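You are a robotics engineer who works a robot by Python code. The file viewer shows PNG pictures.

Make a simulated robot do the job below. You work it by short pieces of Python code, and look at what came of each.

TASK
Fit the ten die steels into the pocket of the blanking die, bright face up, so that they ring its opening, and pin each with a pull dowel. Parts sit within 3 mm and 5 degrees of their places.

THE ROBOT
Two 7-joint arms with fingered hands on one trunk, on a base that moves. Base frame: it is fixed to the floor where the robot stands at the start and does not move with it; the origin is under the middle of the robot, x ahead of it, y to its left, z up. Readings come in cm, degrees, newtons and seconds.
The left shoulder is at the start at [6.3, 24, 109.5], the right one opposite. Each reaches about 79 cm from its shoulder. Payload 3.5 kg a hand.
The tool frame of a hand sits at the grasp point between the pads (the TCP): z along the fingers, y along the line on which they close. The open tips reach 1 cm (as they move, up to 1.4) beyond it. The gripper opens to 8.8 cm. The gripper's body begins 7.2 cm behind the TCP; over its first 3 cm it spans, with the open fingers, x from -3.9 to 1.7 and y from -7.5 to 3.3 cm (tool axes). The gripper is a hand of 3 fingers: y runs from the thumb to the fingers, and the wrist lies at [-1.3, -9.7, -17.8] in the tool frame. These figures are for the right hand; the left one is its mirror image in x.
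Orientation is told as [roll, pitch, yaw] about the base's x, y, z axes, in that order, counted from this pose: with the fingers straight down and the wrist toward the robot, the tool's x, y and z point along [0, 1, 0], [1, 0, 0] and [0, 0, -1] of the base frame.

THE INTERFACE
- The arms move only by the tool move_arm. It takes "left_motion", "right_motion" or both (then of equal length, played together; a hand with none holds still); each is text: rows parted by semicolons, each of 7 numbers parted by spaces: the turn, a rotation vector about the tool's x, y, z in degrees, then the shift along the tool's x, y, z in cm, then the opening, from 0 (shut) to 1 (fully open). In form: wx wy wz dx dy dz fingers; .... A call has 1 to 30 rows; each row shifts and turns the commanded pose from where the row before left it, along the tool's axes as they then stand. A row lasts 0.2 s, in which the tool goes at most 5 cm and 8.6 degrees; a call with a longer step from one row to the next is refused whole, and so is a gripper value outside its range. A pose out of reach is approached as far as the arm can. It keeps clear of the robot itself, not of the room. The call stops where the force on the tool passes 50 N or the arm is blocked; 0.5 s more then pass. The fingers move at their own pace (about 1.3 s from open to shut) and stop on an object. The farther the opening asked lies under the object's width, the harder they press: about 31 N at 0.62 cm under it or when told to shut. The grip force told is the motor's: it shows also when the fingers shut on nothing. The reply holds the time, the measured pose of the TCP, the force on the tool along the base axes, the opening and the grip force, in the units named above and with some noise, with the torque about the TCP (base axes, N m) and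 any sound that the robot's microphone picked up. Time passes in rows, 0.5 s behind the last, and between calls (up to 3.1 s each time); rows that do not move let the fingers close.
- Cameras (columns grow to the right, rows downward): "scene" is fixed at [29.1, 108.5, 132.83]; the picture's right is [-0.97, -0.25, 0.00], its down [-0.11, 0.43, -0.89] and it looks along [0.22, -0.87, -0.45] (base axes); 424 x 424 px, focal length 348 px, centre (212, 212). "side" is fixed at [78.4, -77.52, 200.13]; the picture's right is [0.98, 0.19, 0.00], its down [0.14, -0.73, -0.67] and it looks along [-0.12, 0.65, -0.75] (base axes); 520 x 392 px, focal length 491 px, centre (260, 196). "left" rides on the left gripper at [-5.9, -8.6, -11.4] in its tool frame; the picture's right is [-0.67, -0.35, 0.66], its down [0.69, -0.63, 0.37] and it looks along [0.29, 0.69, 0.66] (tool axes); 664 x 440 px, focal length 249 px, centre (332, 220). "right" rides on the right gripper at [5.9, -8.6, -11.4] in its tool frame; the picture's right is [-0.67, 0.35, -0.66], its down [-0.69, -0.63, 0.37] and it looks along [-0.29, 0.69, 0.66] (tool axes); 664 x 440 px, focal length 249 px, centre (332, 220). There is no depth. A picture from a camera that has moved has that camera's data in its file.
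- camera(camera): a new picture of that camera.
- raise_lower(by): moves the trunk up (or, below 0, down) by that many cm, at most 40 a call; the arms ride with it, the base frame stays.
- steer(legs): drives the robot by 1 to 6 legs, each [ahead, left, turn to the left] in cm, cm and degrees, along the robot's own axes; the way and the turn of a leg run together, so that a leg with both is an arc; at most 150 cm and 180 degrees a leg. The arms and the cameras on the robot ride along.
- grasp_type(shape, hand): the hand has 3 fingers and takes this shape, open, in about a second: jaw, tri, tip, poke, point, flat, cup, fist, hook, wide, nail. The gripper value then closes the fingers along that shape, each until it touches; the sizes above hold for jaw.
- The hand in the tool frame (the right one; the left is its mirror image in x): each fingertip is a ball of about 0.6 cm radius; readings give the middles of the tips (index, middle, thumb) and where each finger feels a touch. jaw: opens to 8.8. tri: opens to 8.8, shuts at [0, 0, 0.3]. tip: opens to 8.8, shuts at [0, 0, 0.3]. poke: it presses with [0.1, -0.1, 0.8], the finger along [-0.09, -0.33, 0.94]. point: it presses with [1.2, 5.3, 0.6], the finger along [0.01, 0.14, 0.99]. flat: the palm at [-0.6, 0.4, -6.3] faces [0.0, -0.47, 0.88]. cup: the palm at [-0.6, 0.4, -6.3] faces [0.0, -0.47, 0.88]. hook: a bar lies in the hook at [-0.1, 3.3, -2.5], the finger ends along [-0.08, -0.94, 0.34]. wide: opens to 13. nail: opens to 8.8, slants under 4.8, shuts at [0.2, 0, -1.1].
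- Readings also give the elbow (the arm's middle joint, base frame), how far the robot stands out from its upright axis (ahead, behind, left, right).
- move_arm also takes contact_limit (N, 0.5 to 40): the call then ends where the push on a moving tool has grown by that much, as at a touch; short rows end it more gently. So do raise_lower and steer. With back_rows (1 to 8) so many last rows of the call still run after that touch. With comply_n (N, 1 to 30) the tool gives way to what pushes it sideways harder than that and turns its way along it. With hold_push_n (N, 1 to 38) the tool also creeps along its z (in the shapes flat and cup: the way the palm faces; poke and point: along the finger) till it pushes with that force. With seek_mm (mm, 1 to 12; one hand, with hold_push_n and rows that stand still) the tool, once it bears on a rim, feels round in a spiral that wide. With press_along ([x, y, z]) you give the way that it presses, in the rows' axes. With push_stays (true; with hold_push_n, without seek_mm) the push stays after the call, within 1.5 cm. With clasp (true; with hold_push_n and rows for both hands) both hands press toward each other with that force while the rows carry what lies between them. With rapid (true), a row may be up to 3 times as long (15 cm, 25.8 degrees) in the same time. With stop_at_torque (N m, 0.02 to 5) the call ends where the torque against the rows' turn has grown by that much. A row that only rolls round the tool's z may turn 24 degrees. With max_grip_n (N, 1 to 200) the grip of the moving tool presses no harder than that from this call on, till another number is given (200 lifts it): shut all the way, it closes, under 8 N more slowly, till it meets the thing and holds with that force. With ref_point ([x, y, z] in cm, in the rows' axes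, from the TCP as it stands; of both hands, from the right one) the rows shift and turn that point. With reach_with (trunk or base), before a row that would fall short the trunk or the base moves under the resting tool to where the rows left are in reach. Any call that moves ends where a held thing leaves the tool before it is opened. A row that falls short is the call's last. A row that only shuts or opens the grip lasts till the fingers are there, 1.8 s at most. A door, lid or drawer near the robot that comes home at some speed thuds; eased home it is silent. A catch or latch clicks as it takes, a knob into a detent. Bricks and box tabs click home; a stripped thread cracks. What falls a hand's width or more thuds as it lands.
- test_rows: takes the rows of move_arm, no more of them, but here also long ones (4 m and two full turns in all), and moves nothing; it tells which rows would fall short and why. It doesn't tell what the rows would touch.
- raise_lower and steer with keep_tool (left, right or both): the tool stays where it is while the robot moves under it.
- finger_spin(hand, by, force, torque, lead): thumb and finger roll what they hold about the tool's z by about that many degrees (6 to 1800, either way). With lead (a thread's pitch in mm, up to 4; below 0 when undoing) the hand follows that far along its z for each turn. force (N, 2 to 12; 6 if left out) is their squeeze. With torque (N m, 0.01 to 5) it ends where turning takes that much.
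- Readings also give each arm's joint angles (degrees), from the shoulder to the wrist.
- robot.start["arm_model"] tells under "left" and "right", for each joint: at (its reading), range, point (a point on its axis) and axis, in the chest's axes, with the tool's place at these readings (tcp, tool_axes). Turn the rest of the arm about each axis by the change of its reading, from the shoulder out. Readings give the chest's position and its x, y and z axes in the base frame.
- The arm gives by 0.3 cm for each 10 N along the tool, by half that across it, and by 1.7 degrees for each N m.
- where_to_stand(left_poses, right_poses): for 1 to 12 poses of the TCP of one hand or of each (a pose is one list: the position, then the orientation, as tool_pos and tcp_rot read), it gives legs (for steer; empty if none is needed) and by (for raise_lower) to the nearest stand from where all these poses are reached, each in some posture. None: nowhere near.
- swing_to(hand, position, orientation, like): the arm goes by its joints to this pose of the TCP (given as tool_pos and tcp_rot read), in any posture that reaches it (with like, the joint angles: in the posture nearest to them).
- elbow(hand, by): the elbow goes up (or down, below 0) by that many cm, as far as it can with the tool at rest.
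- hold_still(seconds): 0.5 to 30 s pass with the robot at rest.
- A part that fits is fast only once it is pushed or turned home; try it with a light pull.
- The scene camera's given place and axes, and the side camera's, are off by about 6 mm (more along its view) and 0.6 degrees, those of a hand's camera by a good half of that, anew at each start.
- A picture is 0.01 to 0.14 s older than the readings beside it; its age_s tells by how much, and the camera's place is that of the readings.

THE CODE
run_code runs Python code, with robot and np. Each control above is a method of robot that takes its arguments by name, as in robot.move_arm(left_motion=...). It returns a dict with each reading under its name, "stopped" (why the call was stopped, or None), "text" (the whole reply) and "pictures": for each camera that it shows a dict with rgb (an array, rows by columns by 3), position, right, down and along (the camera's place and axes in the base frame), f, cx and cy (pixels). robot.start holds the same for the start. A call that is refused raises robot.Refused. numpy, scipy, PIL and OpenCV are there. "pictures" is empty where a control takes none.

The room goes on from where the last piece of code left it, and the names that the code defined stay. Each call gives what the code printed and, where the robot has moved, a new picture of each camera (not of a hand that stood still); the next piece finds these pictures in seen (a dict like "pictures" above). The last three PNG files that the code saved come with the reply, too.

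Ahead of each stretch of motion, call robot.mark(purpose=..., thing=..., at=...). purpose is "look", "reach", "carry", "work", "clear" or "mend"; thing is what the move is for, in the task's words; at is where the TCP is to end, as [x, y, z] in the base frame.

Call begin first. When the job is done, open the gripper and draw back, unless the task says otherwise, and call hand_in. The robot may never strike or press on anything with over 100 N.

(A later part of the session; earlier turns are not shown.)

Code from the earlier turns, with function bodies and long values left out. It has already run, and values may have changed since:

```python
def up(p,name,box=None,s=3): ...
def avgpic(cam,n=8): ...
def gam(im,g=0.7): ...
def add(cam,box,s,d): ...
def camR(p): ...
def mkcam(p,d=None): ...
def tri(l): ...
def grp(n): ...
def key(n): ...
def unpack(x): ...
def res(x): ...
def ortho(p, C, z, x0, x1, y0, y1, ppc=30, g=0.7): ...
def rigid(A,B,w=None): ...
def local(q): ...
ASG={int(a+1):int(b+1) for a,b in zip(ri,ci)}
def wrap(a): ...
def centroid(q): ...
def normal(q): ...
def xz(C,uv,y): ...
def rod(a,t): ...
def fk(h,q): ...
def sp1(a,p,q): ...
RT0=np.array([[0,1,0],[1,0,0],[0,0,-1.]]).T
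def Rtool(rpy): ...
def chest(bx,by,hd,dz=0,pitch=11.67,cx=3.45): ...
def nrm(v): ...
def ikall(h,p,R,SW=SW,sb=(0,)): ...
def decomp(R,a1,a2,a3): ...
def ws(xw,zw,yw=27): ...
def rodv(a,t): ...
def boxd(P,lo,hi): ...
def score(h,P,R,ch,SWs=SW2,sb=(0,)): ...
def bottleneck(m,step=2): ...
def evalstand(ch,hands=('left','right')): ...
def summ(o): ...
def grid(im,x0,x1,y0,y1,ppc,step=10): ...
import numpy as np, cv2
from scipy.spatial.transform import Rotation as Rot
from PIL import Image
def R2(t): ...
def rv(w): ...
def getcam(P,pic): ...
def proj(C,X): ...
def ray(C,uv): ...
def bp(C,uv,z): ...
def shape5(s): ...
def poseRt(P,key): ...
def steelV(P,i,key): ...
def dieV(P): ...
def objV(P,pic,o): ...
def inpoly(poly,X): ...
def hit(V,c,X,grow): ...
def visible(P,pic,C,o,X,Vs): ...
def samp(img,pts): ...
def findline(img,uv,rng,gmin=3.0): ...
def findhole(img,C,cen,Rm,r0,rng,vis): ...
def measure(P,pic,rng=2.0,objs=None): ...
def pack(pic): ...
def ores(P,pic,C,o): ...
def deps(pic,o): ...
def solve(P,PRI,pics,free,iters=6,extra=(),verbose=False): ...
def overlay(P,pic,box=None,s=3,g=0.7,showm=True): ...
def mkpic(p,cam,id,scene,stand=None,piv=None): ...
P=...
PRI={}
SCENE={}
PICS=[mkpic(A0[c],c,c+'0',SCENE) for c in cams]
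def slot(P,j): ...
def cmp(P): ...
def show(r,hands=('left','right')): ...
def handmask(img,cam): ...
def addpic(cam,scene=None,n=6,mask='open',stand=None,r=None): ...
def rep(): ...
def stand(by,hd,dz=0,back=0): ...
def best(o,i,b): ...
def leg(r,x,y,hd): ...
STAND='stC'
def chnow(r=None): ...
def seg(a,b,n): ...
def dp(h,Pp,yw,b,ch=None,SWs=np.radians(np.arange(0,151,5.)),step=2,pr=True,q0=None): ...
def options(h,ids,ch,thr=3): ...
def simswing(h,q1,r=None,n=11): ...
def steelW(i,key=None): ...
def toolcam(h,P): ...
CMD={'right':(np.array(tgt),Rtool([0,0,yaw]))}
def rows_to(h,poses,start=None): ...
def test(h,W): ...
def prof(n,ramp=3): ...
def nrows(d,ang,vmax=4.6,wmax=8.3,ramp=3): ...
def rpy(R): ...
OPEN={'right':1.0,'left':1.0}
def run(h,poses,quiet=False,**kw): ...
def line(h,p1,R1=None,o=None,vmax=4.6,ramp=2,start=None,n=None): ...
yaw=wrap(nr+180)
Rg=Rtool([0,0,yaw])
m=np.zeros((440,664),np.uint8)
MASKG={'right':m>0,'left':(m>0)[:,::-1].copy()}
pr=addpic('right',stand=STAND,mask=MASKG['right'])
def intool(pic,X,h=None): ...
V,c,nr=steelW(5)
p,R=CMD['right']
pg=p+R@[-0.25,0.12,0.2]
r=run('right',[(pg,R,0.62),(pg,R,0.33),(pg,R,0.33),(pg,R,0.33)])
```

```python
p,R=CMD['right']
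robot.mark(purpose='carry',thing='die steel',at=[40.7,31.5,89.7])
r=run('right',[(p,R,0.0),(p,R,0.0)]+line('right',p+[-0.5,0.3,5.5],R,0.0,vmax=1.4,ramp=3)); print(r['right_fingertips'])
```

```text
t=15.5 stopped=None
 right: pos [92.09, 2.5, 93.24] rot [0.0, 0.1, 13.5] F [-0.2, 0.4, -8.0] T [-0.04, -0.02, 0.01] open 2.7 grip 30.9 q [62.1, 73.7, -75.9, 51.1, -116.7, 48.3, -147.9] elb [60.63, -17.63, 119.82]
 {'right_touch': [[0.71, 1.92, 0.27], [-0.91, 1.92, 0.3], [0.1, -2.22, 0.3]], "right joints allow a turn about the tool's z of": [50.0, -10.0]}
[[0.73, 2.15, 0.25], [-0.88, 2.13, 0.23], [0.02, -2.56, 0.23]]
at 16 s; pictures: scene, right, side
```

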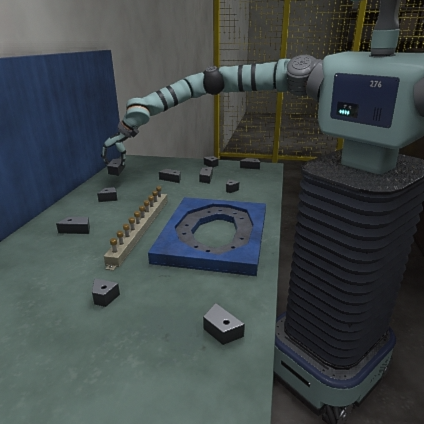

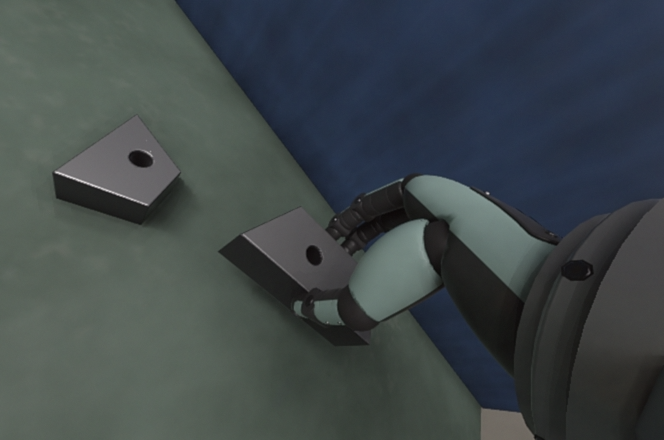

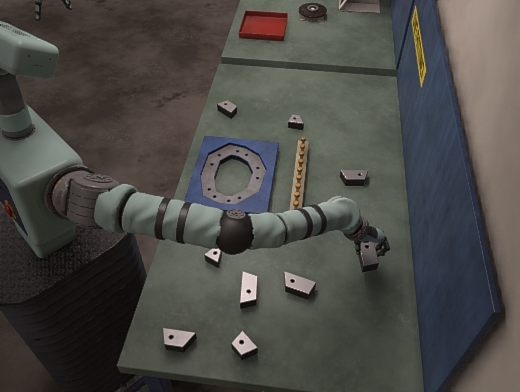

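```python
m=np.zeros((440,664),np.uint8); cv2.fillPoly(m,[np.array([(664,195),(560,230),(480,185),(415,168),(360,190),(323,220),(324,236),(340,250),(353,257),(345,284),(330,289),(306,286),(289,303),(293,318),(330,332),(380,334),(445,296),(510,372),(525,440),(664,440)])],1)
MASKH={'right':m>0,'left':(m>0)[:,::-1].copy()}
def T4(R,t): T=np.eye(4); T[:3,:3]=R; T[:3,3]=t; return T
def toolT(pic):
    C=getcam(P,pic); Ct=toolcam(pic['cam'],P); return T4(C['R'],C['c'])@np.linalg.inv(T4(Ct['R'],Ct['c']))
def poseT(key): return T4(*poseRt(P,key))
def pose6(T):
    R=T[:3,:3]; z=R[:,2]; ax=np.cross([0,0,1],z); s=np.linalg.norm(ax); w=ax/s*np.arcsin(min(s,1)) if s>1e-9 else np.zeros(3)
    Rz=rv(w).T@R; return np.array([T[0,3],T[1,3],np.arctan2(Rz[1,0],Rz[0,0]),T[2,3],w[0],w[1]])
INH={}
def localsolve(pic,keys,rngs=(6,2),objs=None):
    for rng in rngs:
        measure(P,pic,rng,objs); sd=solve(P,PRI,[pic],['pic_'+pic['id']]+keys,iters=5)
    return sd
def held(h,i,rngs=(7,2),n=6):
    key=f'H{len(PICS)}'; sc=dict(SCENE); sc[i]=key
    pic=addpic(h,scene=sc,stand=STAND,mask=MASKH[h],n=n)
    others=['die']+[k for k in sc if k!=i]
    P[key]=pose6(toolT(pic)@INH[h]); PRI[key]=(P[key].copy(),np.array([.5,.5,.06,.4,.05,.05]))
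    localsolve(pic,[],(6,2),others)
    P[key]=pose6(toolT(pic)@INH[h]); PRI[key]=(P[key].copy(),np.array([.5,.5,.06,.4,.05,.05]))
    sd=localsolve(pic,[key],rngs,[i])
    INH[h]=np.linalg.inv(toolT(pic))@poseT(key); T=INH[h]
    print('in hand',np.round(T[:3,3],2),'tilt',np.round(np.degrees(T[:2,2]),1),'yaw',np.round(np.degrees(np.arctan2(T[1,0],T[0,0])),1),'sd',np.round(sd[key][[0,1,3]],2),np.round(np.degrees(sd[key][[2,4,5]]),2),'pic',np.round(P['pic_'+pic['id']][:3],2),np.round(sd['pic_'+pic['id']][:3],2),'n',sum(m[1]==i for m in pic['M']),sum(m[1]=='die' for m in pic['M']))
    return pic,key
INH['right']=np.linalg.inv(toolT(pr))@poseT('T5'); INH['right'][:3,3]-=[-0.25,0.12,0.2]; print(np.round(INH['right'],3))
pic,key=held('right',5)
Image.fromarray(overlay(P,pic,(180,160,420,380),4)).save('a.png')
def target(i):
    q,th,l=slot(P,ASG[i]); return T4(rv(np.array([0,0,th])),[*q[4],P['z'][1]+P['z'][3]])
Tt=target(5)@np.linalg.inv(INH['right']); print(np.round(Tt[:3,3],2),np.round(rpy(Tt[:3,:3]),1)); cmp(P)
```

```text
[[ 1.     0.001  0.001  1.107]
 [ 0.001 -1.    -0.001 -0.011]
 [ 0.001  0.001 -1.    -0.471]
 [ 0.     0.     0.     1.   ]]
right cam in tool [  6.1   -8.58 -11.33] [-0.669  0.348 -0.656 -0.685 -0.631  0.364 -0.287  0.693  0.661]
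in hand [ 1.2  -0.14 -0.45] tilt [-0.4 -0.2] yaw -0.4 sd [0.03 0.02 0.05] [0.26 0.37 0.37] pic [-0.1   0.   -0.04] [0.02 0.02 0.03] n 8 0
[41.   31.55 89.69] [-0.4  0.2 -0.7]
1 2 82.0 slot [-3.65  2.06  1.25 -1.43] [ 2.12  2.15 -2.09 -2.07] steel [-3.57  2.    1.25 -1.4   2.07 -2.04]
2 10 60.4 slot [-2.34  3.63  2.43 -1.52] [ 2.13  2.14 -2.1  -2.1 ] steel [-2.22  3.53  2.46 -1.43  2.02 -2.07]
3 1 30.2 slot [-5.04  2.5   1.28 -3.95] [ 2.15  2.13 -2.09 -2.11] steel [-4.93  2.5   1.22 -3.85  2.03 -2.05]
4 7 -3.9 slot [-3.56  6.24  4.81 -2.2 ] [ 2.09  2.11 -2.11 -2.09] steel [-3.44  6.16  4.75 -2.22  2.05 -2.03]
5 3 -41.7 slot [-5.89  3.03  1.37 -4.43] [ 2.13  2.13 -2.09 -2.09] steel [-5.79  2.97  1.23 -4.43  2.02 -2.05]
6 8 -85.7 slot [-2.4   2.19  1.47 -0.67] [ 2.11  2.16 -2.12 -2.08] steel [-2.2   2.21  1.34 -0.71  2.1  -2.02]
7 4 -109.7 slot [-3.54  2.74  0.89 -2.45] [ 2.12  2.14 -2.11 -2.09] steel [-3.38  2.63  0.75 -2.46  2.02 -2.07]
8 6 -159.6 slot [-3.21  5.96  5.24 -1.16] [ 2.1   2.08 -2.02 -2.04] steel [-3.07  5.86  5.2  -1.17  2.03 -2.07]
9 5 179.7 slot [-6.06  4.04  2.5  -5.3 ] [ 2.04  2.11 -2.12 -2.05] steel [-5.97  3.93  2.3  -5.26  2.05 -2.04]
10 9 137.9 slot [-2.71  5.71  3.49 -1.04] [ 2.14  2.14 -2.04 -2.04] steel [-2.64  5.57  3.43 -1.1   2.03 -2.05]
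at 16 s; pictures: a.png
```

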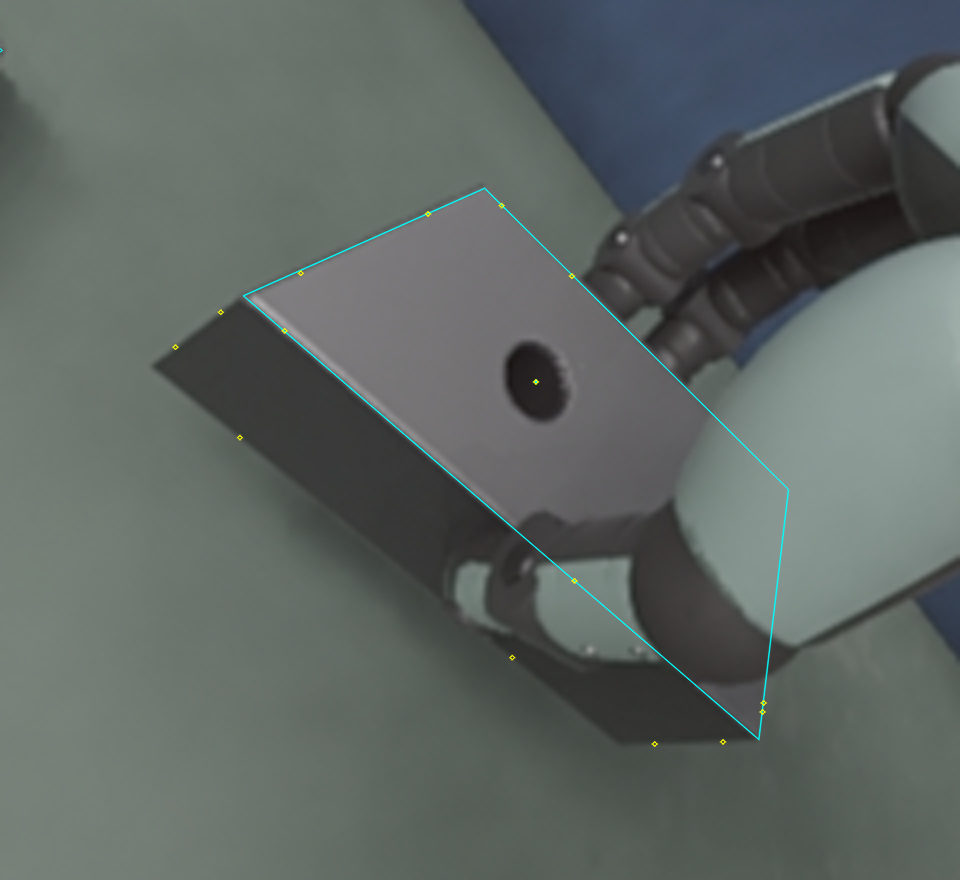

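```python
def arc(h,p1,R1,turn=None,zc=96,zs0=91.5,zs1=93.5,o=None,o0=None,vmax=4.3,vz=2.0,via=None,ramp=3,start=None):
    p0,R0=start or CMD[h]; p1=np.array(p1,float); o=OPEN[h] if o is None else o; o0=OPEN[h] if o0 is None else o0
    e0,e1=rpy(R0),rpy(R1); d=wrap(e1[2]-e0[2])
    if turn is not None: d=d+360*round((turn-d)/360)
    pts=np.array([p0[:2]]+([] if via is None else [via])+[p1[:2]],float)
    def xy(s): return pts[0]+(pts[1]-pts[0])*s if len(pts)==2 else (1-s)**2*pts[0]+2*s*(1-s)*(2*pts[1]-(pts[0]+pts[2])/2)+s*s*pts[2]
    ss=np.linspace(0,1,41); L=np.linalg.norm(np.diff([xy(s) for s in ss],axis=0),axis=1).max()*40
    n=nrows(L,np.hypot(d,np.hypot(*(e1-e0)[:2])),vmax,8.45,ramp); S=prof(n,ramp)
    zc=max(zc,p1[2]); up_=p0[2]+(zc-p0[2])*prof(nrows(abs(zc-p0[2]),0,vz,ramp=2),2); dn=zc+(p1[2]-zc)*prof(nrows(abs(zc-p1[2]),0,vz,ramp=2),2)
    k0=0 if p0[2]>=zs0 else int(np.argmax(up_>=min(zs0,zc-1e-6)))
    kd=int((dn>=zs1).sum()) if p1[2]<zs1 else len(dn); k1=max(k0+n-kd-(1 if p1[2]<zs1 else 0),0); N=max(k0+n,k1+len(dn),len(up_)); out=[]
    for k in range(N):
        s=0 if k<k0 else S[min(k-k0,n-1)]
        z=up_[min(k,len(up_)-1)]+(0 if k<k1 else dn[min(k-k1,len(dn)-1)]-zc)
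        out.append((np.r_[xy(s),z],Rtool([e0[0]+(e1[0]-e0[0])*s,e0[1]+(e1[1]-e0[1])*s,e0[2]+d*s]),o0 if k<k0 else o))
    return out
def check(h,poses,pr=False):
    if pr:
        for p,R,o in poses: print(np.round(p,1),np.round(rpy(R),1),o)
    ps=poses if len(poses)<=30 else poses[1::2]+[poses[-1]]
    r=robot.test_rows(**{h+'_motion':rows_to(h,ps)}); ok='every row is in reach' in r; print(len(poses),'rows:',r['text'].split('\n')[0]); return ok
ph=Tt[:3,3]+[0,0,2.5]; Rh=Rtool([0,0,rpy(Tt[:3,:3])[2]])
path=arc('right',ph,Rh,zc=96,zs0=92,zs1=92)
if check('right',path,True):
    robot.mark(purpose='carry',thing='die steel',at=Tt[:3,3].tolist())
    r=run('right',path)
```

```text
[91.   3.1 94.6] [ 0.   0.  13.2] 0.0
[88.4  4.5 96. ] [ 0.   0.  12.5] 0.0
[84.8  6.6 96. ] [ 0.   0.  11.5] 0.0
[81.2  8.7 96. ] [ 0.   0.  10.4] 0.0
[77.5 10.8 96. ] [0.  0.  9.4] 0.0
[73.8 12.8 96. ] [0.  0.  8.4] 0.0
[70.1 14.9 96. ] [0.  0.  7.4] 0.0
[66.5 17.  96. ] [0.  0.  6.4] 0.0
[62.8 19.1 96. ] [0.  0.  5.3] 0.0
[59.1 21.2 96. ] [0.  0.  4.3] 0.0
[55.4 23.3 96. ] [0.  0.  3.3] 0.0
[51.8 25.4 96. ] [0.  0.  2.3] 0.0
[48.1 27.5 96. ] [0.  0.  1.3] 0.0
[44.5 29.5 96. ] [0.  0.  0.3] 0.0
[41.9 31.  94.1] [ 0.   0.  -0.5] 0.0
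[41.  31.5 92.2] [ 0.   0.  -0.7] 0.0
16 rows: every row is in reach
t=19.8 stopped=None
 right: pos [41.3, 31.37, 92.18] rot [-0.1, 0.0, -0.8] F [-0.3, 0.7, -8.4] T [-0.02, 0.0, -0.01] open 2.62 grip 31.0 q [96.0, 20.6, -101.4, 82.2, -144.0, 109.0, -75.1] elb [46.49, 9.25, 123.11]
 {'right_touch': [[0.66, 1.89, 0.31], [-0.98, 1.87, 0.3], [0.06, -2.2, 0.24]], "right joints allow a turn about the tool's z of": [80.0, -110.0]}
at 20 s; pictures: scene, right, side
```

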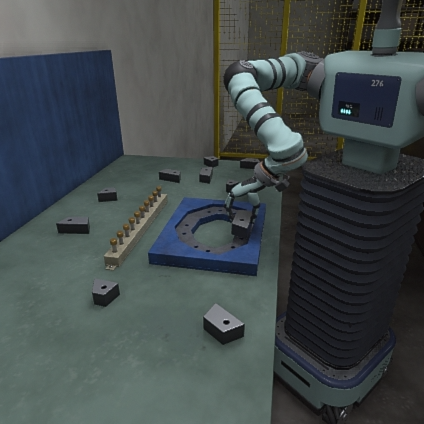

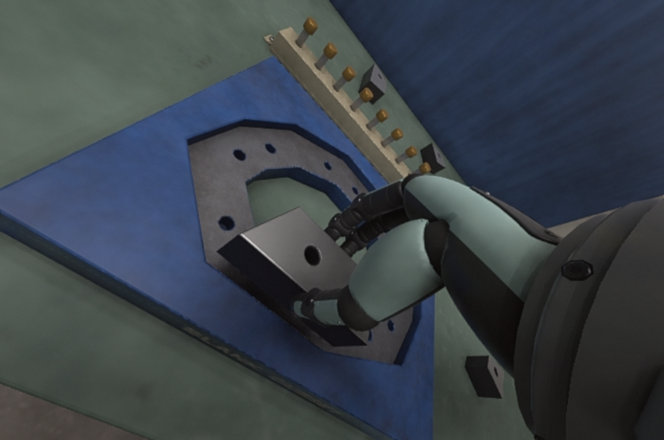

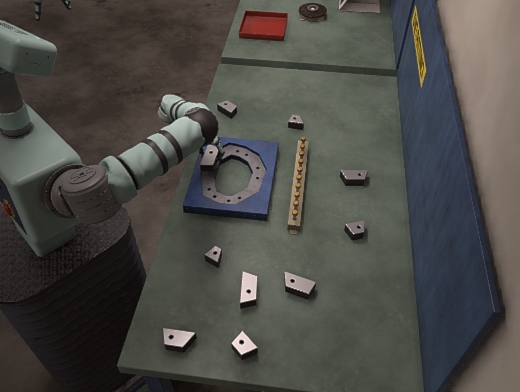

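```python
pic,key=held('right',5)
SD=solve(P,PRI,PICS,list(P),verbose=True,iters=4); measure(P,pic,1.5); SD=solve(P,PRI,PICS,list(P),verbose=True,iters=4); rep(); cmp(P)
def err(i,key):
    E=np.linalg.inv(target(i))@poseT(key); V=steelV(P,i,key); Tg=target(i); B=(V[4:8]-Tg[:3,3])@Tg[:3,:3]; q=shape5(P[f'sh{i}'])[:4]
    print('err hole(top) along,out,up',np.round(E[:3,3],2),'yaw',round(np.degrees(np.arctan2(E[1,0],E[0,0])),2),'tilt',np.round(np.degrees(E[:2,2]),1),'bottom corners',np.round(B[:,:2]-q,2).tolist(),np.round(V[4:8,2],2))
    return E
E=err(5,key); print('cmd',np.round(CMD['right'][0],2),'vis tool',np.round(toolT(pic)[:3,3],2),np.round(rpy(toolT(pic)[:3,:3]),2))
Image.fromarray(overlay(P,pic,(150,90,450,390),4)).save('a.png')
```

```text
right cam in tool [  6.03  -8.73 -11.39] [-0.671  0.348 -0.655 -0.685 -0.629  0.367 -0.284  0.695  0.66 ]
in hand [ 1.23 -0.13 -0.31] tilt [-0.4  0. ] yaw -0.0 sd [0.03 0.02 0.04] [0.25 0.42 0.33] pic [ 0.03 -0.07 -0.07] [0.01 0.01 0.01] n 8 33
n 1280 med 0.43 >3: 0.021 step 0.0106
n 1280 med 0.42 >3: 0.02 step 0.0063
[85.   87.11 88.21  3.04]
scene [ 0.15 -0.23 -0.55] [-0.12 -0.15  0.3 ] [0.17 0.15 0.16]
side [-0.17 -0.43  0.14] [-0.02 -0.1  -0.02] [0.16 0.16 0.16]
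left [-0.1  -0.09  1.16] [ 0.09  0.47 -0.07] [0.14 0.1  0.14]
right [-0.06  0.01 -0.12] [0.61 0.2  0.19] [0.12 0.08 0.12]
pic_left6 [0.02 0.02 0.01] [-0.13  0.07  0.09]
pic_right7 [-0.02 -0.03 -0.04] [-0.03 -0.03 -0.04]
pic_right8 [ 0.03 -0.01  0.  ] [ 0.02 -0.04  0.01]
pic_right9 [0.03 0.03 0.04] [ 0.07 -0.04  0.  ]
pic_right10 [-0.08  0.01 -0.02] [0.04 0.02 0.08]
pic_right11 [ 0.03 -0.02 -0.06] [-0.14 -0.04 -0.02]
1 2 81.9 slot [-3.66  2.09  1.29 -1.43] [ 2.12  2.15 -2.09 -2.06] steel [-3.58  2.    1.25 -1.4   2.06 -2.04]
2 10 60.3 slot [-2.3   3.63  2.44 -1.48] [ 2.14  2.15 -2.1  -2.09] steel [-2.22  3.53  2.46 -1.43  2.02 -2.07]
3 1 30.2 slot [-5.04  2.51  1.23 -3.94] [ 2.16  2.14 -2.09 -2.11] steel [-4.93  2.5   1.22 -3.85  2.03 -2.05]
4 7 -3.7 slot [-3.54  6.26  4.79 -2.24] [ 2.11  2.1  -2.1  -2.12] steel [-3.44  6.17  4.76 -2.22  2.05 -2.03]
5 3 -41.8 slot [-5.89  3.03  1.38 -4.47] [ 2.13  2.14 -2.09 -2.09] steel [-5.81  2.98  1.22 -4.43  2.01 -2.06]
6 8 -85.7 slot [-2.41  2.19  1.48 -0.67] [ 2.11  2.17 -2.13 -2.08] steel [-2.21  2.22  1.42 -0.65  2.08 -2.06]
7 4 -109.8 slot [-3.55  2.73  0.89 -2.45] [ 2.12  2.14 -2.11 -2.09] steel [-3.38  2.64  0.75 -2.45  2.02 -2.07]
8 6 -159.6 slot [-3.21  5.88  5.24 -1.16] [ 2.1   2.08 -2.02 -2.04] steel [-3.07  5.87  5.21 -1.17  2.03 -2.07]
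9 5 179.9 slot [-6.15  3.98  2.5  -5.31] [ 2.03  2.11 -2.12 -2.03] steel [-5.98  3.94  2.3  -5.26  2.05 -2.03]
10 9 137.9 slot [-2.78  5.71  3.48 -1.05] [ 2.12  2.14 -2.05 -2.03] steel [-2.65  5.57  3.43 -1.1   2.03 -2.05]
err hole(top) along,out,up [ 0.02 -0.2   2.27] yaw -0.63 tilt [-0.3  0.2] bottom corners [[0.06, -0.15], [0.06, -0.26], [0.01, -0.24], [0.01, -0.16]] [89.34 89.38 89.39 89.36]
cmd [41.   31.55 92.19] vis tool [41.21 31.6  92.11] [-0.13 -0.12 -0.83]
at 20 s; pictures: a.png
```

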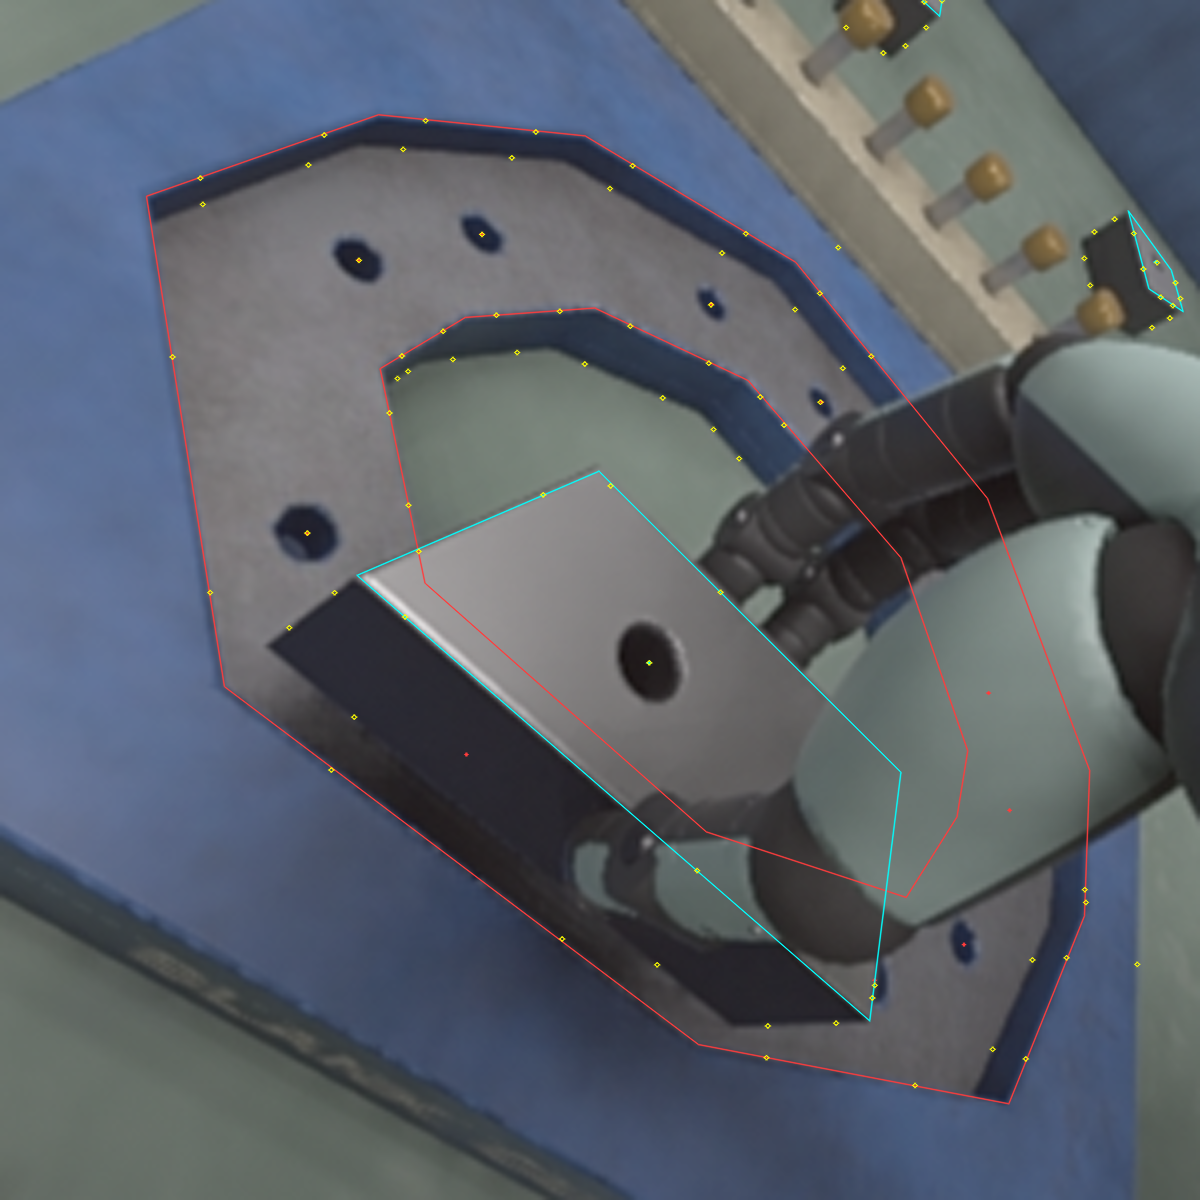

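```python
def cmd_for(h,i,key,off=(0,0,0),tilt=0.0):
    # commanded tool pose that brings the measured steel pose to its seat (+ offset along,out,up)
    Tg=target(i)@T4(np.eye(3),off); Ts=poseT(key); p,R=CMD[h]
    D=Tg[:3,:3]@Ts[:3,:3].T; w=Rot.from_matrix(D).as_rotvec(); w[:2]*=tilt; D=rv(w)
    c=np.array([0,0,-1.5]); a=Ts[:3,:3]@c+Ts[:3,3]; b=Tg[:3,:3]@c+Tg[:3,3]
    return b+D@(p-a),D@R
def seat(h,i,key,offs,tilt=0.0,lim=5):
    poses=[(*cmd_for(h,i,key,o,tilt),OPEN[h]) for o in offs]
    robot.mark(purpose='carry',thing='die steel',at=poses[-1][0].tolist())
    return run(h,poses,contact_limit=lim)
r=seat('right',5,key,[(0,-.13,1.9),(0,-.1,1.45),(0,-.1,1.0),(0,-.1,.6),(0,-.05,.3),(0,0,.1),(0,0,-.05),(0,0,-.15)])
pic,key=held('right',5); E=err(5,key); print('cmd',np.round(CMD['right'][0],2),'vis tool',np.round(toolT(pic)[:3,3],2),np.round(rpy(toolT(pic)[:3,:3]),2))
Image.fromarray(overlay(P,pic,(150,90,450,390),4)).save('a.png')
```

```text
t=21.2 stopped=stopped in row 5 (right hand): the force on the tool changed by as much as was asked; the commanded pose now lies on the row's line, as far along as the tool got
 right: pos [40.92, 31.44, 91.0] rot [-0.3, -0.2, -0.2] F [1.9, -0.7, -7.1] T [-0.07, -0.01, 0.01] open 2.72 grip 31.1 q [94.9, 19.3, -102.0, 80.8, -144.3, 107.8, -74.8] elb [45.91, 9.28, 122.16]
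 {'right_touch': [[0.16, 2.03, 0.31], [-0.76, 1.89, 0.34], [0.22, -2.16, 0.34]], "right joints allow a turn about the tool's z of": [70.0, -110.0], 'stopped in row 5 (right hand)': "the force on the tool changed by as much as was asked; the commanded pose now lies on the row's line, as far along as the tool got"}
right cam in tool [  5.97  -8.51 -11.31] [-0.669  0.351 -0.655 -0.686 -0.631  0.363 -0.286  0.692  0.663]
in hand [ 1.22  0.02 -0.2 ] tilt [4.3 1.4] yaw 4.8 sd [0.03 0.01 0.04] [0.37 0.54 0.41] pic [0.04 0.08 0.05] [0.01 0.01 0.01] n 8 32
err hole(top) along,out,up [ 0.1  -0.12  0.99] yaw -4.93 tilt [ 4.6 -1.3] bottom corners [[0.08, 0.45], [0.01, -0.4], [-0.33, -0.24], [-0.28, 0.41]] [88.63 87.81 87.88 88.5 ]
cmd [40.92 31.44 91.  ] vis tool [41.01 31.68 90.94] [-0.31 -0.13 -0.23]
at 21 s; pictures: scene, right, side, a.png
```

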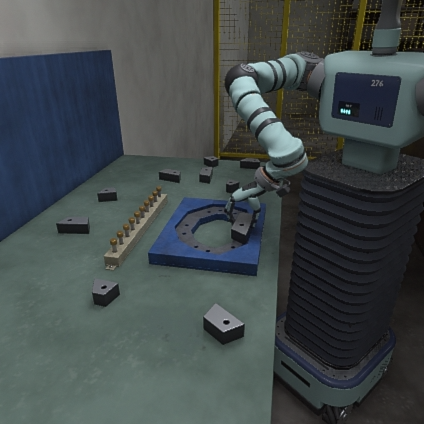

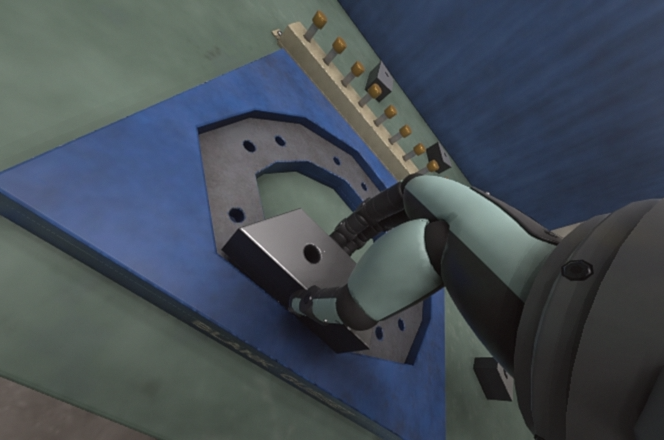

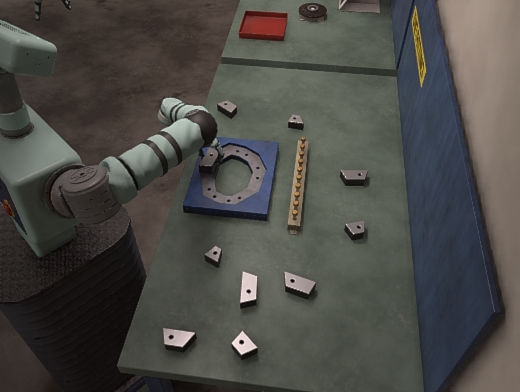

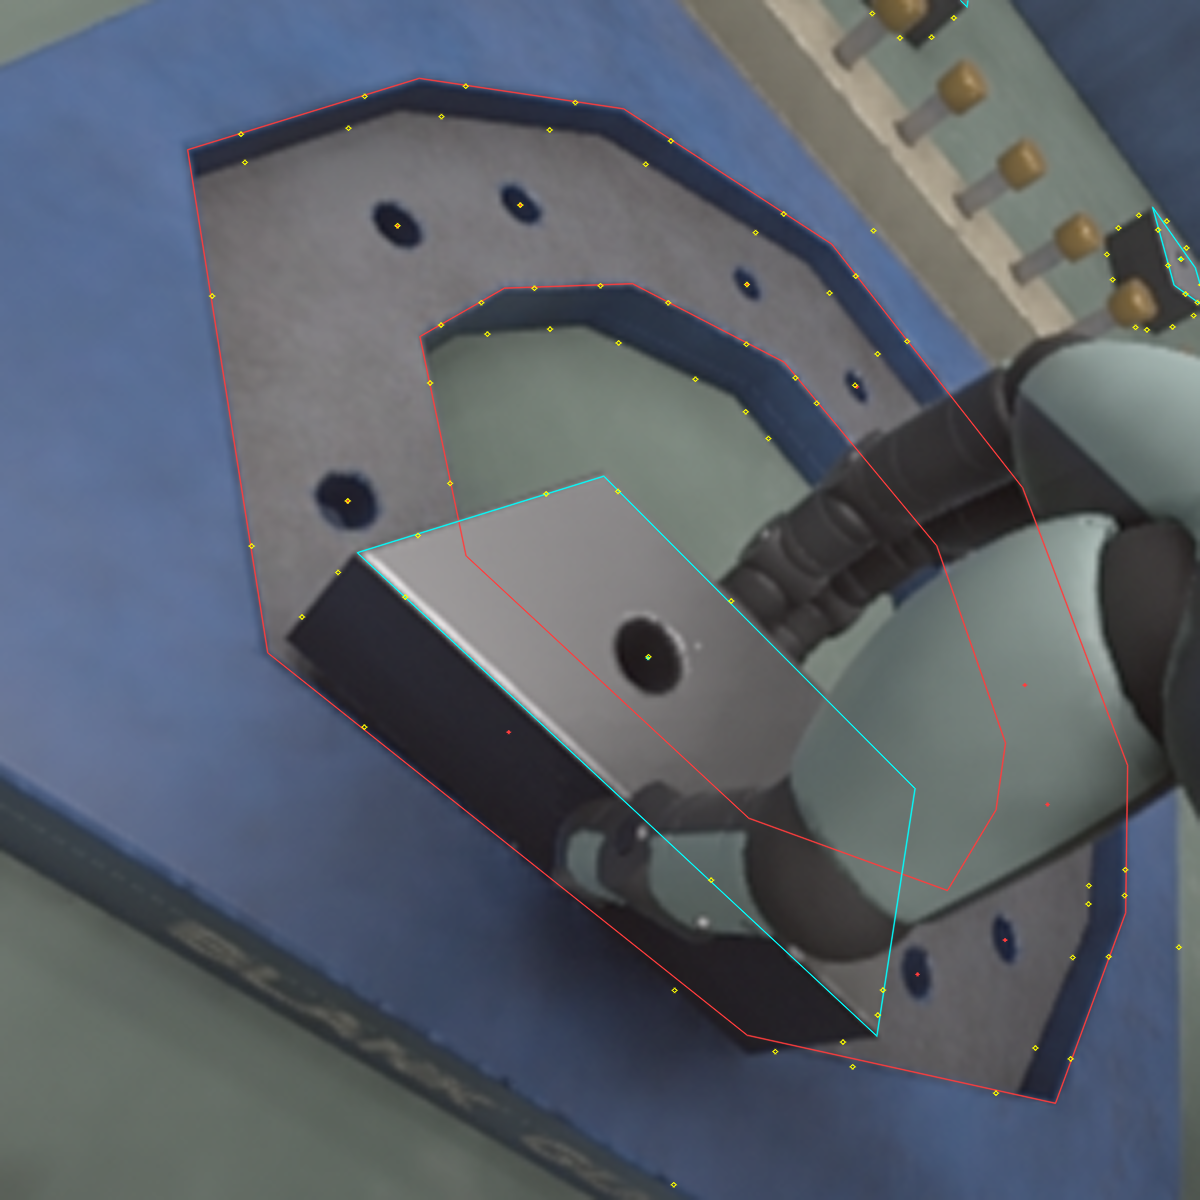

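```python
p,R=CMD['right']; e=rpy(R)
W=[(.15,.25,0.5),(.45,.35,1.2),(.7,.1,2),(.75,-.3,2.3),(.75,-.65,2.3),(.75,-.9,2.3),(.75,-1.05,2.3),(.75,-1.15,2.3)]
poses=[(p+[a,0,b],Rot.from_euler('z',c,degrees=True).as_matrix()@R,0.0) for a,b,c in W]
robot.mark(purpose='mend',thing='die steel',at=poses[-1][0].tolist())
r=run('right',poses,contact_limit=10)
pic,key=held('right',5,rngs=(10,4,2)); E=err(5,key); print('cmd',np.round(CMD['right'][0],2),'vis tool',np.round(toolT(pic)[:3,3],2),np.round(rpy(toolT(pic)[:3,:3]),2))
Image.fromarray(overlay(P,pic,(150,90,450,390),4)).save('a.png')
```

```text
t=23.2 stopped=None
 right: pos [41.81, 31.38, 90.08] rot [-0.2, -0.2, 2.1] F [0.4, -1.3, -1.7] T [0.05, -0.09, -0.05] open 2.61 grip 31.1 q [94.7, 19.5, -104.5, 80.5, -143.0, 103.2, -73.8] elb [46.21, 9.29, 122.33]
 {'right_touch': [[0.2, 2.04, 0.31], [-0.81, 1.95, 0.31], [-0.29, -2.16, 0.2]], "right joints allow a turn about the tool's z of": [70.0, -100.0]}
right cam in tool [  6.08  -8.61 -11.29] [-0.671  0.349 -0.655 -0.685 -0.63   0.366 -0.285  0.694  0.662]
in hand [ 0.97 -0.05 -0.31] tilt [0.2 0.9] yaw -1.8 sd [0.03 0.02 0.04] [0.26 0.38 0.34] pic [-0.02  0.03 -0.01] [0.01 0.01 0.01] n 8 34
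err hole(top) along,out,up [-0.14 -0.76  0.12] yaw 3.88 tilt [ 0.4 -0.6] bottom corners [[-0.28, -1.13], [-0.3, -0.46], [-0.02, -0.56], [-0.01, -1.07]] [87.28 87.22 87.19 87.23]
cmd [41.67 31.44 89.85] vis tool [41.76 31.7  89.95] [-0.17 -0.23  1.95]
at 23 s; pictures: scene, right, side, a.png
```

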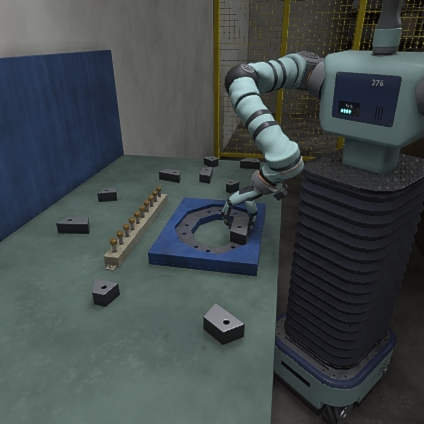

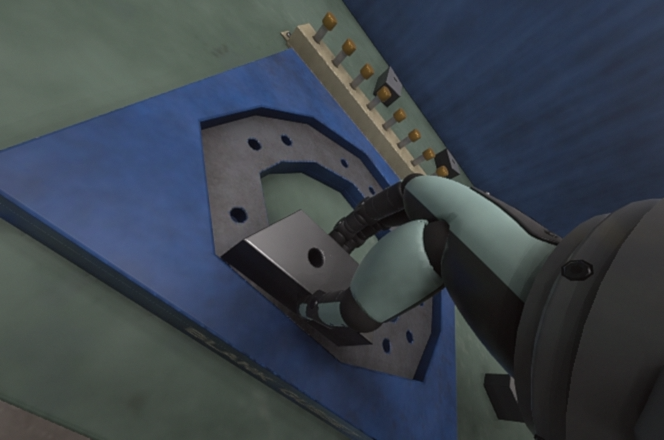

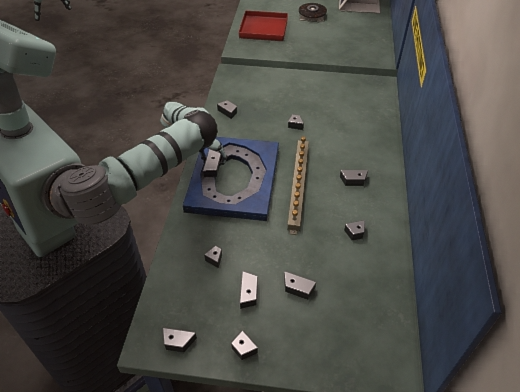

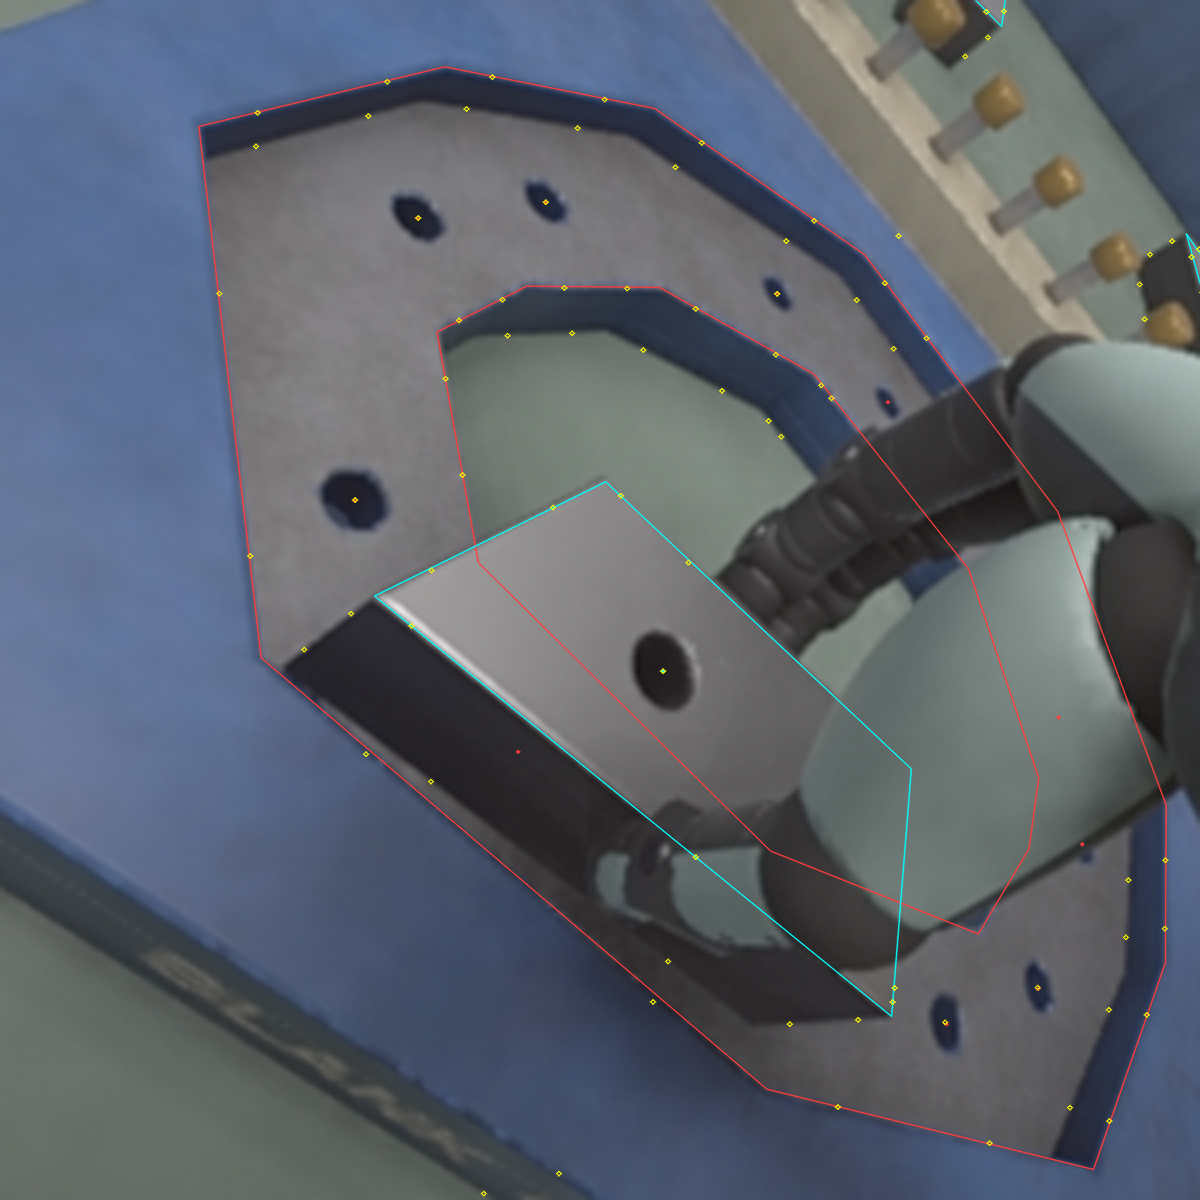

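```python
def slide(h,i,key,off,n=5,lim=None,dz=0.0,mark='work'):
    p1,R1=cmd_for(h,i,key,off); p1[2]=CMD[h][0][2]+dz
    robot.mark(purpose=mark,thing='die steel',at=p1.tolist())
    return run(h,line(h,p1,R1,n=n),**({'contact_limit':lim} if lim else {}))
def look(h,i,rngs=(10,4,2),box=None):
    pic,key=held(h,i,rngs=rngs); E=err(i,key); print('cmd',np.round(CMD[h][0],2),np.round(rpy(CMD[h][1]),2),'vis tool',np.round(toolT(pic)[:3,3],2),np.round(rpy(toolT(pic)[:3,:3]),2))
    Image.fromarray(overlay(P,pic,box or ((150,100,450,400) if h=='right' else (214,100,514,400)),3)).save('a.png'); return pic,key,E
r=slide('right',5,key,(0,0.15,0),n=6)
pic,key,E=look('right',5)
```

```text
t=24.6 stopped=None
 right: pos [40.88, 31.63, 90.06] rot [0.1, -0.1, -1.3] F [4.7, -1.0, -0.8] T [0.04, -0.1, 0.03] open 2.66 grip 31.1 q [95.0, 17.3, -104.2, 78.0, -141.8, 105.4, -72.6] elb [45.29, 9.99, 122.13]
 {'right_touch': [[0.22, 2.01, 0.31], [-0.79, 2.02, 0.36], [-0.19, -2.06, 0.11]], "right joints allow a turn about the tool's z of": [60.0, -110.0]}
right cam in tool [  6.11  -8.46 -11.16] [-0.669  0.345 -0.658 -0.685 -0.63   0.366 -0.288  0.695  0.658]
in hand [ 1.01 -0.07 -0.38] tilt [-0.9  1.6] yaw -1.7 sd [0.06 0.03 0.07] [0.51 0.76 0.7 ] pic [-0.06  0.02  0.07] [0.01 0.01 0.01] n 7 35
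err hole(top) along,out,up [ 0.12 -0.02  0.16] yaw 0.28 tilt [-0.8 -1.3] bottom corners [[0.15, 0.02], [0.15, 0.07], [0.17, 0.06], [0.17, 0.03]] [87.23 87.38 87.26 87.15]
cmd [40.7  31.59 89.85] [-0.3  -0.2  -1.78] vis tool [40.98 31.91 89.93] [-0.12 -0.23 -1.52]
at 25 s; pictures: scene, right, side, a.png
```

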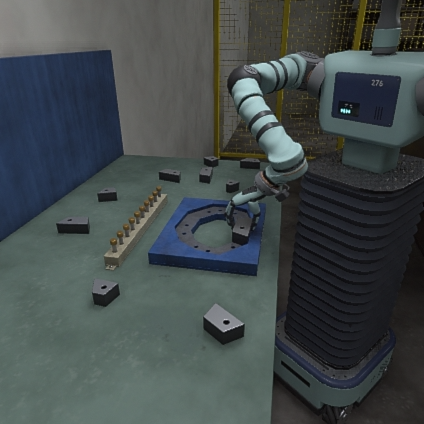

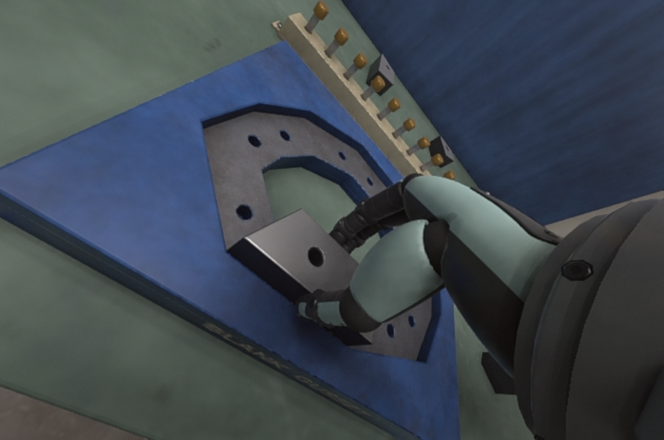

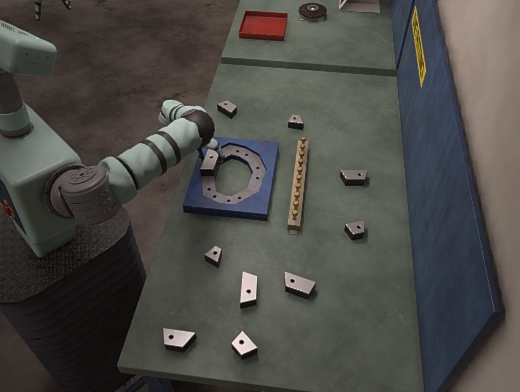

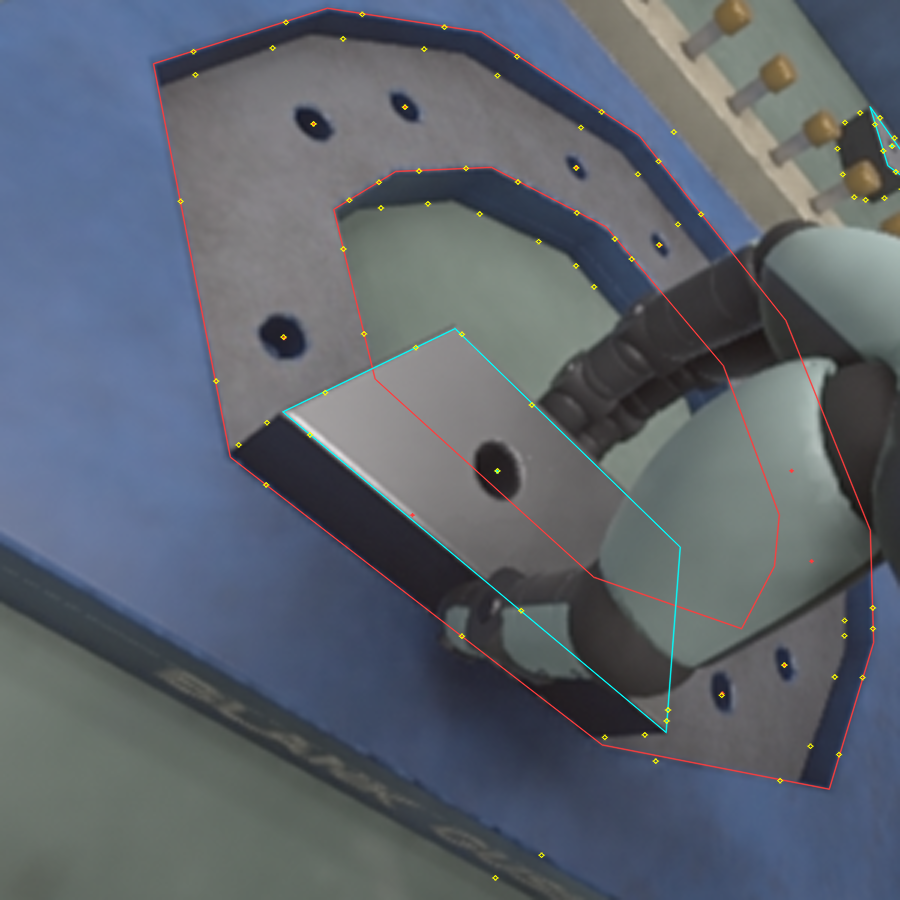

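```python
def flat(pic,i,key,newkey=None):
    k=newkey or f'F{key}'; P[k]=P[key][:3].copy(); old=pic['scene'][i]; pic['scene'][i]=k
    for rng in (3,1.5):
        measure(P,pic,rng,[i]); sd=solve(P,PRI,[pic],[k],iters=5)
    r_=ores(P,pic,getcam(P,pic),i); E=np.linalg.inv(target(i))@poseT(k)
    print('flat: along,out',np.round(E[:2,3],2),'yaw',round(np.degrees(np.arctan2(E[1,0],E[0,0])),2),'res',np.round(r_,1)); return k
k5=flat(pic,5,key)
SD=solve(P,PRI,PICS,list(P),verbose=True,iters=4); rep(); cmp(P); err(5,k5)
for p_ in PICS[-5:]:
    if p_['scene'][5][0]=='H': err(5,p_['scene'][5])
```

```text
flat: along,out [ 0.05 -0.13] yaw -0.67 res [ 1.8 -0.9  0.7 -2.  -0.4  1.2 -3.1 -2.8 -0.6 -0.6  1.   0.7 -0.7  0.8]
n 1668 med 0.46 >3: 0.031 step 0.006
[85.02 87.13 88.21  3.05]
scene [ 0.19 -0.23 -0.54] [-0.11 -0.17  0.32] [0.15 0.13 0.14]
side [-0.21 -0.5   0.15] [-0.04 -0.09 -0.03] [0.15 0.14 0.15]
left [-0.09 -0.06  1.15] [ 0.1   0.46 -0.08] [0.12 0.09 0.13]
right [-0.07 -0.01 -0.17] [0.6  0.25 0.18] [0.1  0.08 0.11]
pic_right9 [0.03 0.02 0.05] [ 0.05 -0.03  0.01]
pic_right10 [-0.08  0.01 -0.02] [0.04 0.03 0.09]
pic_right11 [ 0.03 -0.04 -0.08] [-0.12 -0.02  0.01]
pic_right12 [0.05 0.05 0.01] [ 0.03 -0.1   0.02]
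pic_right13 [-0.01 -0.   -0.04] [-0.02 -0.05 -0.11]
pic_right14 [-0.05 -0.02  0.03] [-0.07  0.03 -0.04]
1 2 81.9 slot [-3.64  2.12  1.29 -1.43] [ 2.12  2.15 -2.1  -2.07] steel [-3.58  2.    1.25 -1.4   2.06 -2.04]
2 10 60.3 slot [-2.27  3.64  2.44 -1.48] [ 2.16  2.15 -2.09 -2.1 ] steel [-2.22  3.53  2.46 -1.43  2.02 -2.07]
3 1 30.2 slot [-5.03  2.54  1.2  -3.93] [ 2.17  2.16 -2.09 -2.11] steel [-4.94  2.5   1.22 -3.85  2.04 -2.05]
4 7 -3.6 slot [-3.5   6.29  4.78 -2.25] [ 2.14  2.1  -2.09 -2.13] steel [-3.44  6.17  4.76 -2.23  2.05 -2.03]
5 3 -41.8 slot [-5.89  3.04  1.38 -4.5 ] [ 2.14  2.14 -2.09 -2.09] steel [-5.87  2.98  1.26 -4.42  2.04 -2.04]
6 8 -86.0 slot [-2.42  2.21  1.51 -0.65] [ 2.12  2.17 -2.13 -2.07] steel [-2.2   2.2   1.44 -0.64  2.06 -2.09]
7 4 -109.9 slot [-3.52  2.74  0.89 -2.43] [ 2.14  2.15 -2.09 -2.08] steel [-3.38  2.65  0.76 -2.44  2.03 -2.06]
8 6 -159.6 slot [-3.23  5.87  5.22 -1.18] [ 2.1   2.07 -2.02 -2.05] steel [-3.07  5.87  5.21 -1.17  2.03 -2.07]
9 5 179.8 slot [-6.12  3.96  2.51 -5.3 ] [ 2.02  2.11 -2.12 -2.04] steel [-6.    3.94  2.3  -5.25  2.05 -2.02]
10 9 137.9 slot [-2.8   5.7   3.46 -1.05] [ 2.1   2.13 -2.05 -2.02] steel [-2.65  5.58  3.43 -1.1   2.03 -2.05]
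err hole(top) along,out,up [ 0.06 -0.13  0.  ] yaw -0.36 tilt [0. 0.] bottom corners [[0.07, -0.09], [0.07, -0.16], [0.05, -0.15], [0.05, -0.1]] [87.13 87.13 87.13 87.13]
err hole(top) along,out,up [-28.79 -50.73   3.45] yaw 14.13 tilt [-0.6  0.2] bottom corners [[-29.08, -52.27], [-29.38, -49.84], [-28.33, -50.12], [-28.1, -51.96]] [90.51 90.6  90.6  90.54]
err hole(top) along,out,up [ 0.02 -0.23  2.23] yaw -0.57 tilt [-0.3  0.4] bottom corners [[0.06, -0.19], [0.06, -0.28], [0.02, -0.27], [0.02, -0.19]] [89.31 89.37 89.38 89.34]
err hole(top) along,out,up [ 0.1  -0.15  0.93] yaw -4.83 tilt [ 4.5 -1.2] bottom corners [[0.07, 0.41], [0.0, -0.43], [-0.33, -0.28], [-0.28, 0.36]] [88.58 87.78 87.86 88.47]
err hole(top) along,out,up [-0.14 -0.79  0.06] yaw 3.95 tilt [ 0.3 -0.5] bottom corners [[-0.29, -1.18], [-0.31, -0.49], [-0.03, -0.6], [-0.01, -1.12]] [87.24 87.2  87.17 87.2 ]
at 25 s; pictures: none, as the robot has not moved
```

```python
p,R=CMD['right']; p1=p+[-0.25,-0.05,0.05]
robot.mark(purpose='work',thing='die steel',at=p1.tolist())
r=run('right',line('right',p1,R,n=3))
pic,key,E=look('right',5); k5=flat(pic,5,key)
```

```text
t=25.7 stopped=None
 right: pos [40.81, 31.44, 90.12] rot [0.0, -0.3, -1.5] F [11.2, -3.3, -2.2] T [0.0, -0.12, -0.08] open 2.62 grip 30.8 q [95.1, 17.2, -104.3, 78.5, -141.9, 105.7, -72.2] elb [45.38, 9.82, 122.1]
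 {'right_touch': [[0.66, 2.12, 0.33], [-0.9, 2.13, 0.38], [0.08, -2.08, 0.15]], "right joints allow a turn about the tool's z of": [70.0, -110.0]}
right cam in tool [  6.04  -8.42 -11.35] [-0.669  0.35  -0.656 -0.687 -0.628  0.365 -0.284  0.695  0.661]
in hand [ 1.16 -0.02 -0.4 ] tilt [-0.8  1.6] yaw -1.7 sd [0.06 0.03 0.07] [0.53 0.85 0.71] pic [-0.07  0.06 -0.16] [0.01 0.01 0.01] n 6 33
err hole(top) along,out,up [ 0.11 -0.04  0.13] yaw 0.4 tilt [-0.8 -1.3] bottom corners [[0.14, -0.02], [0.13, 0.05], [0.16, 0.04], [0.16, -0.01]] [87.22 87.36 87.25 87.14]
cmd [40.45 31.54 89.9 ] [-0.3  -0.2  -1.78] vis tool [40.93 31.77 89.91] [-0.03 -0.33 -1.45]
flat: along,out [ 0.06 -0.13] yaw -0.46 res [ 1.5 -0.4  1.4 -1.1 -0.3  1.5 -0.3 -0.4  0.5  0.2 -0.7  0.3]
at 26 s; pictures: scene, side, a.png
```

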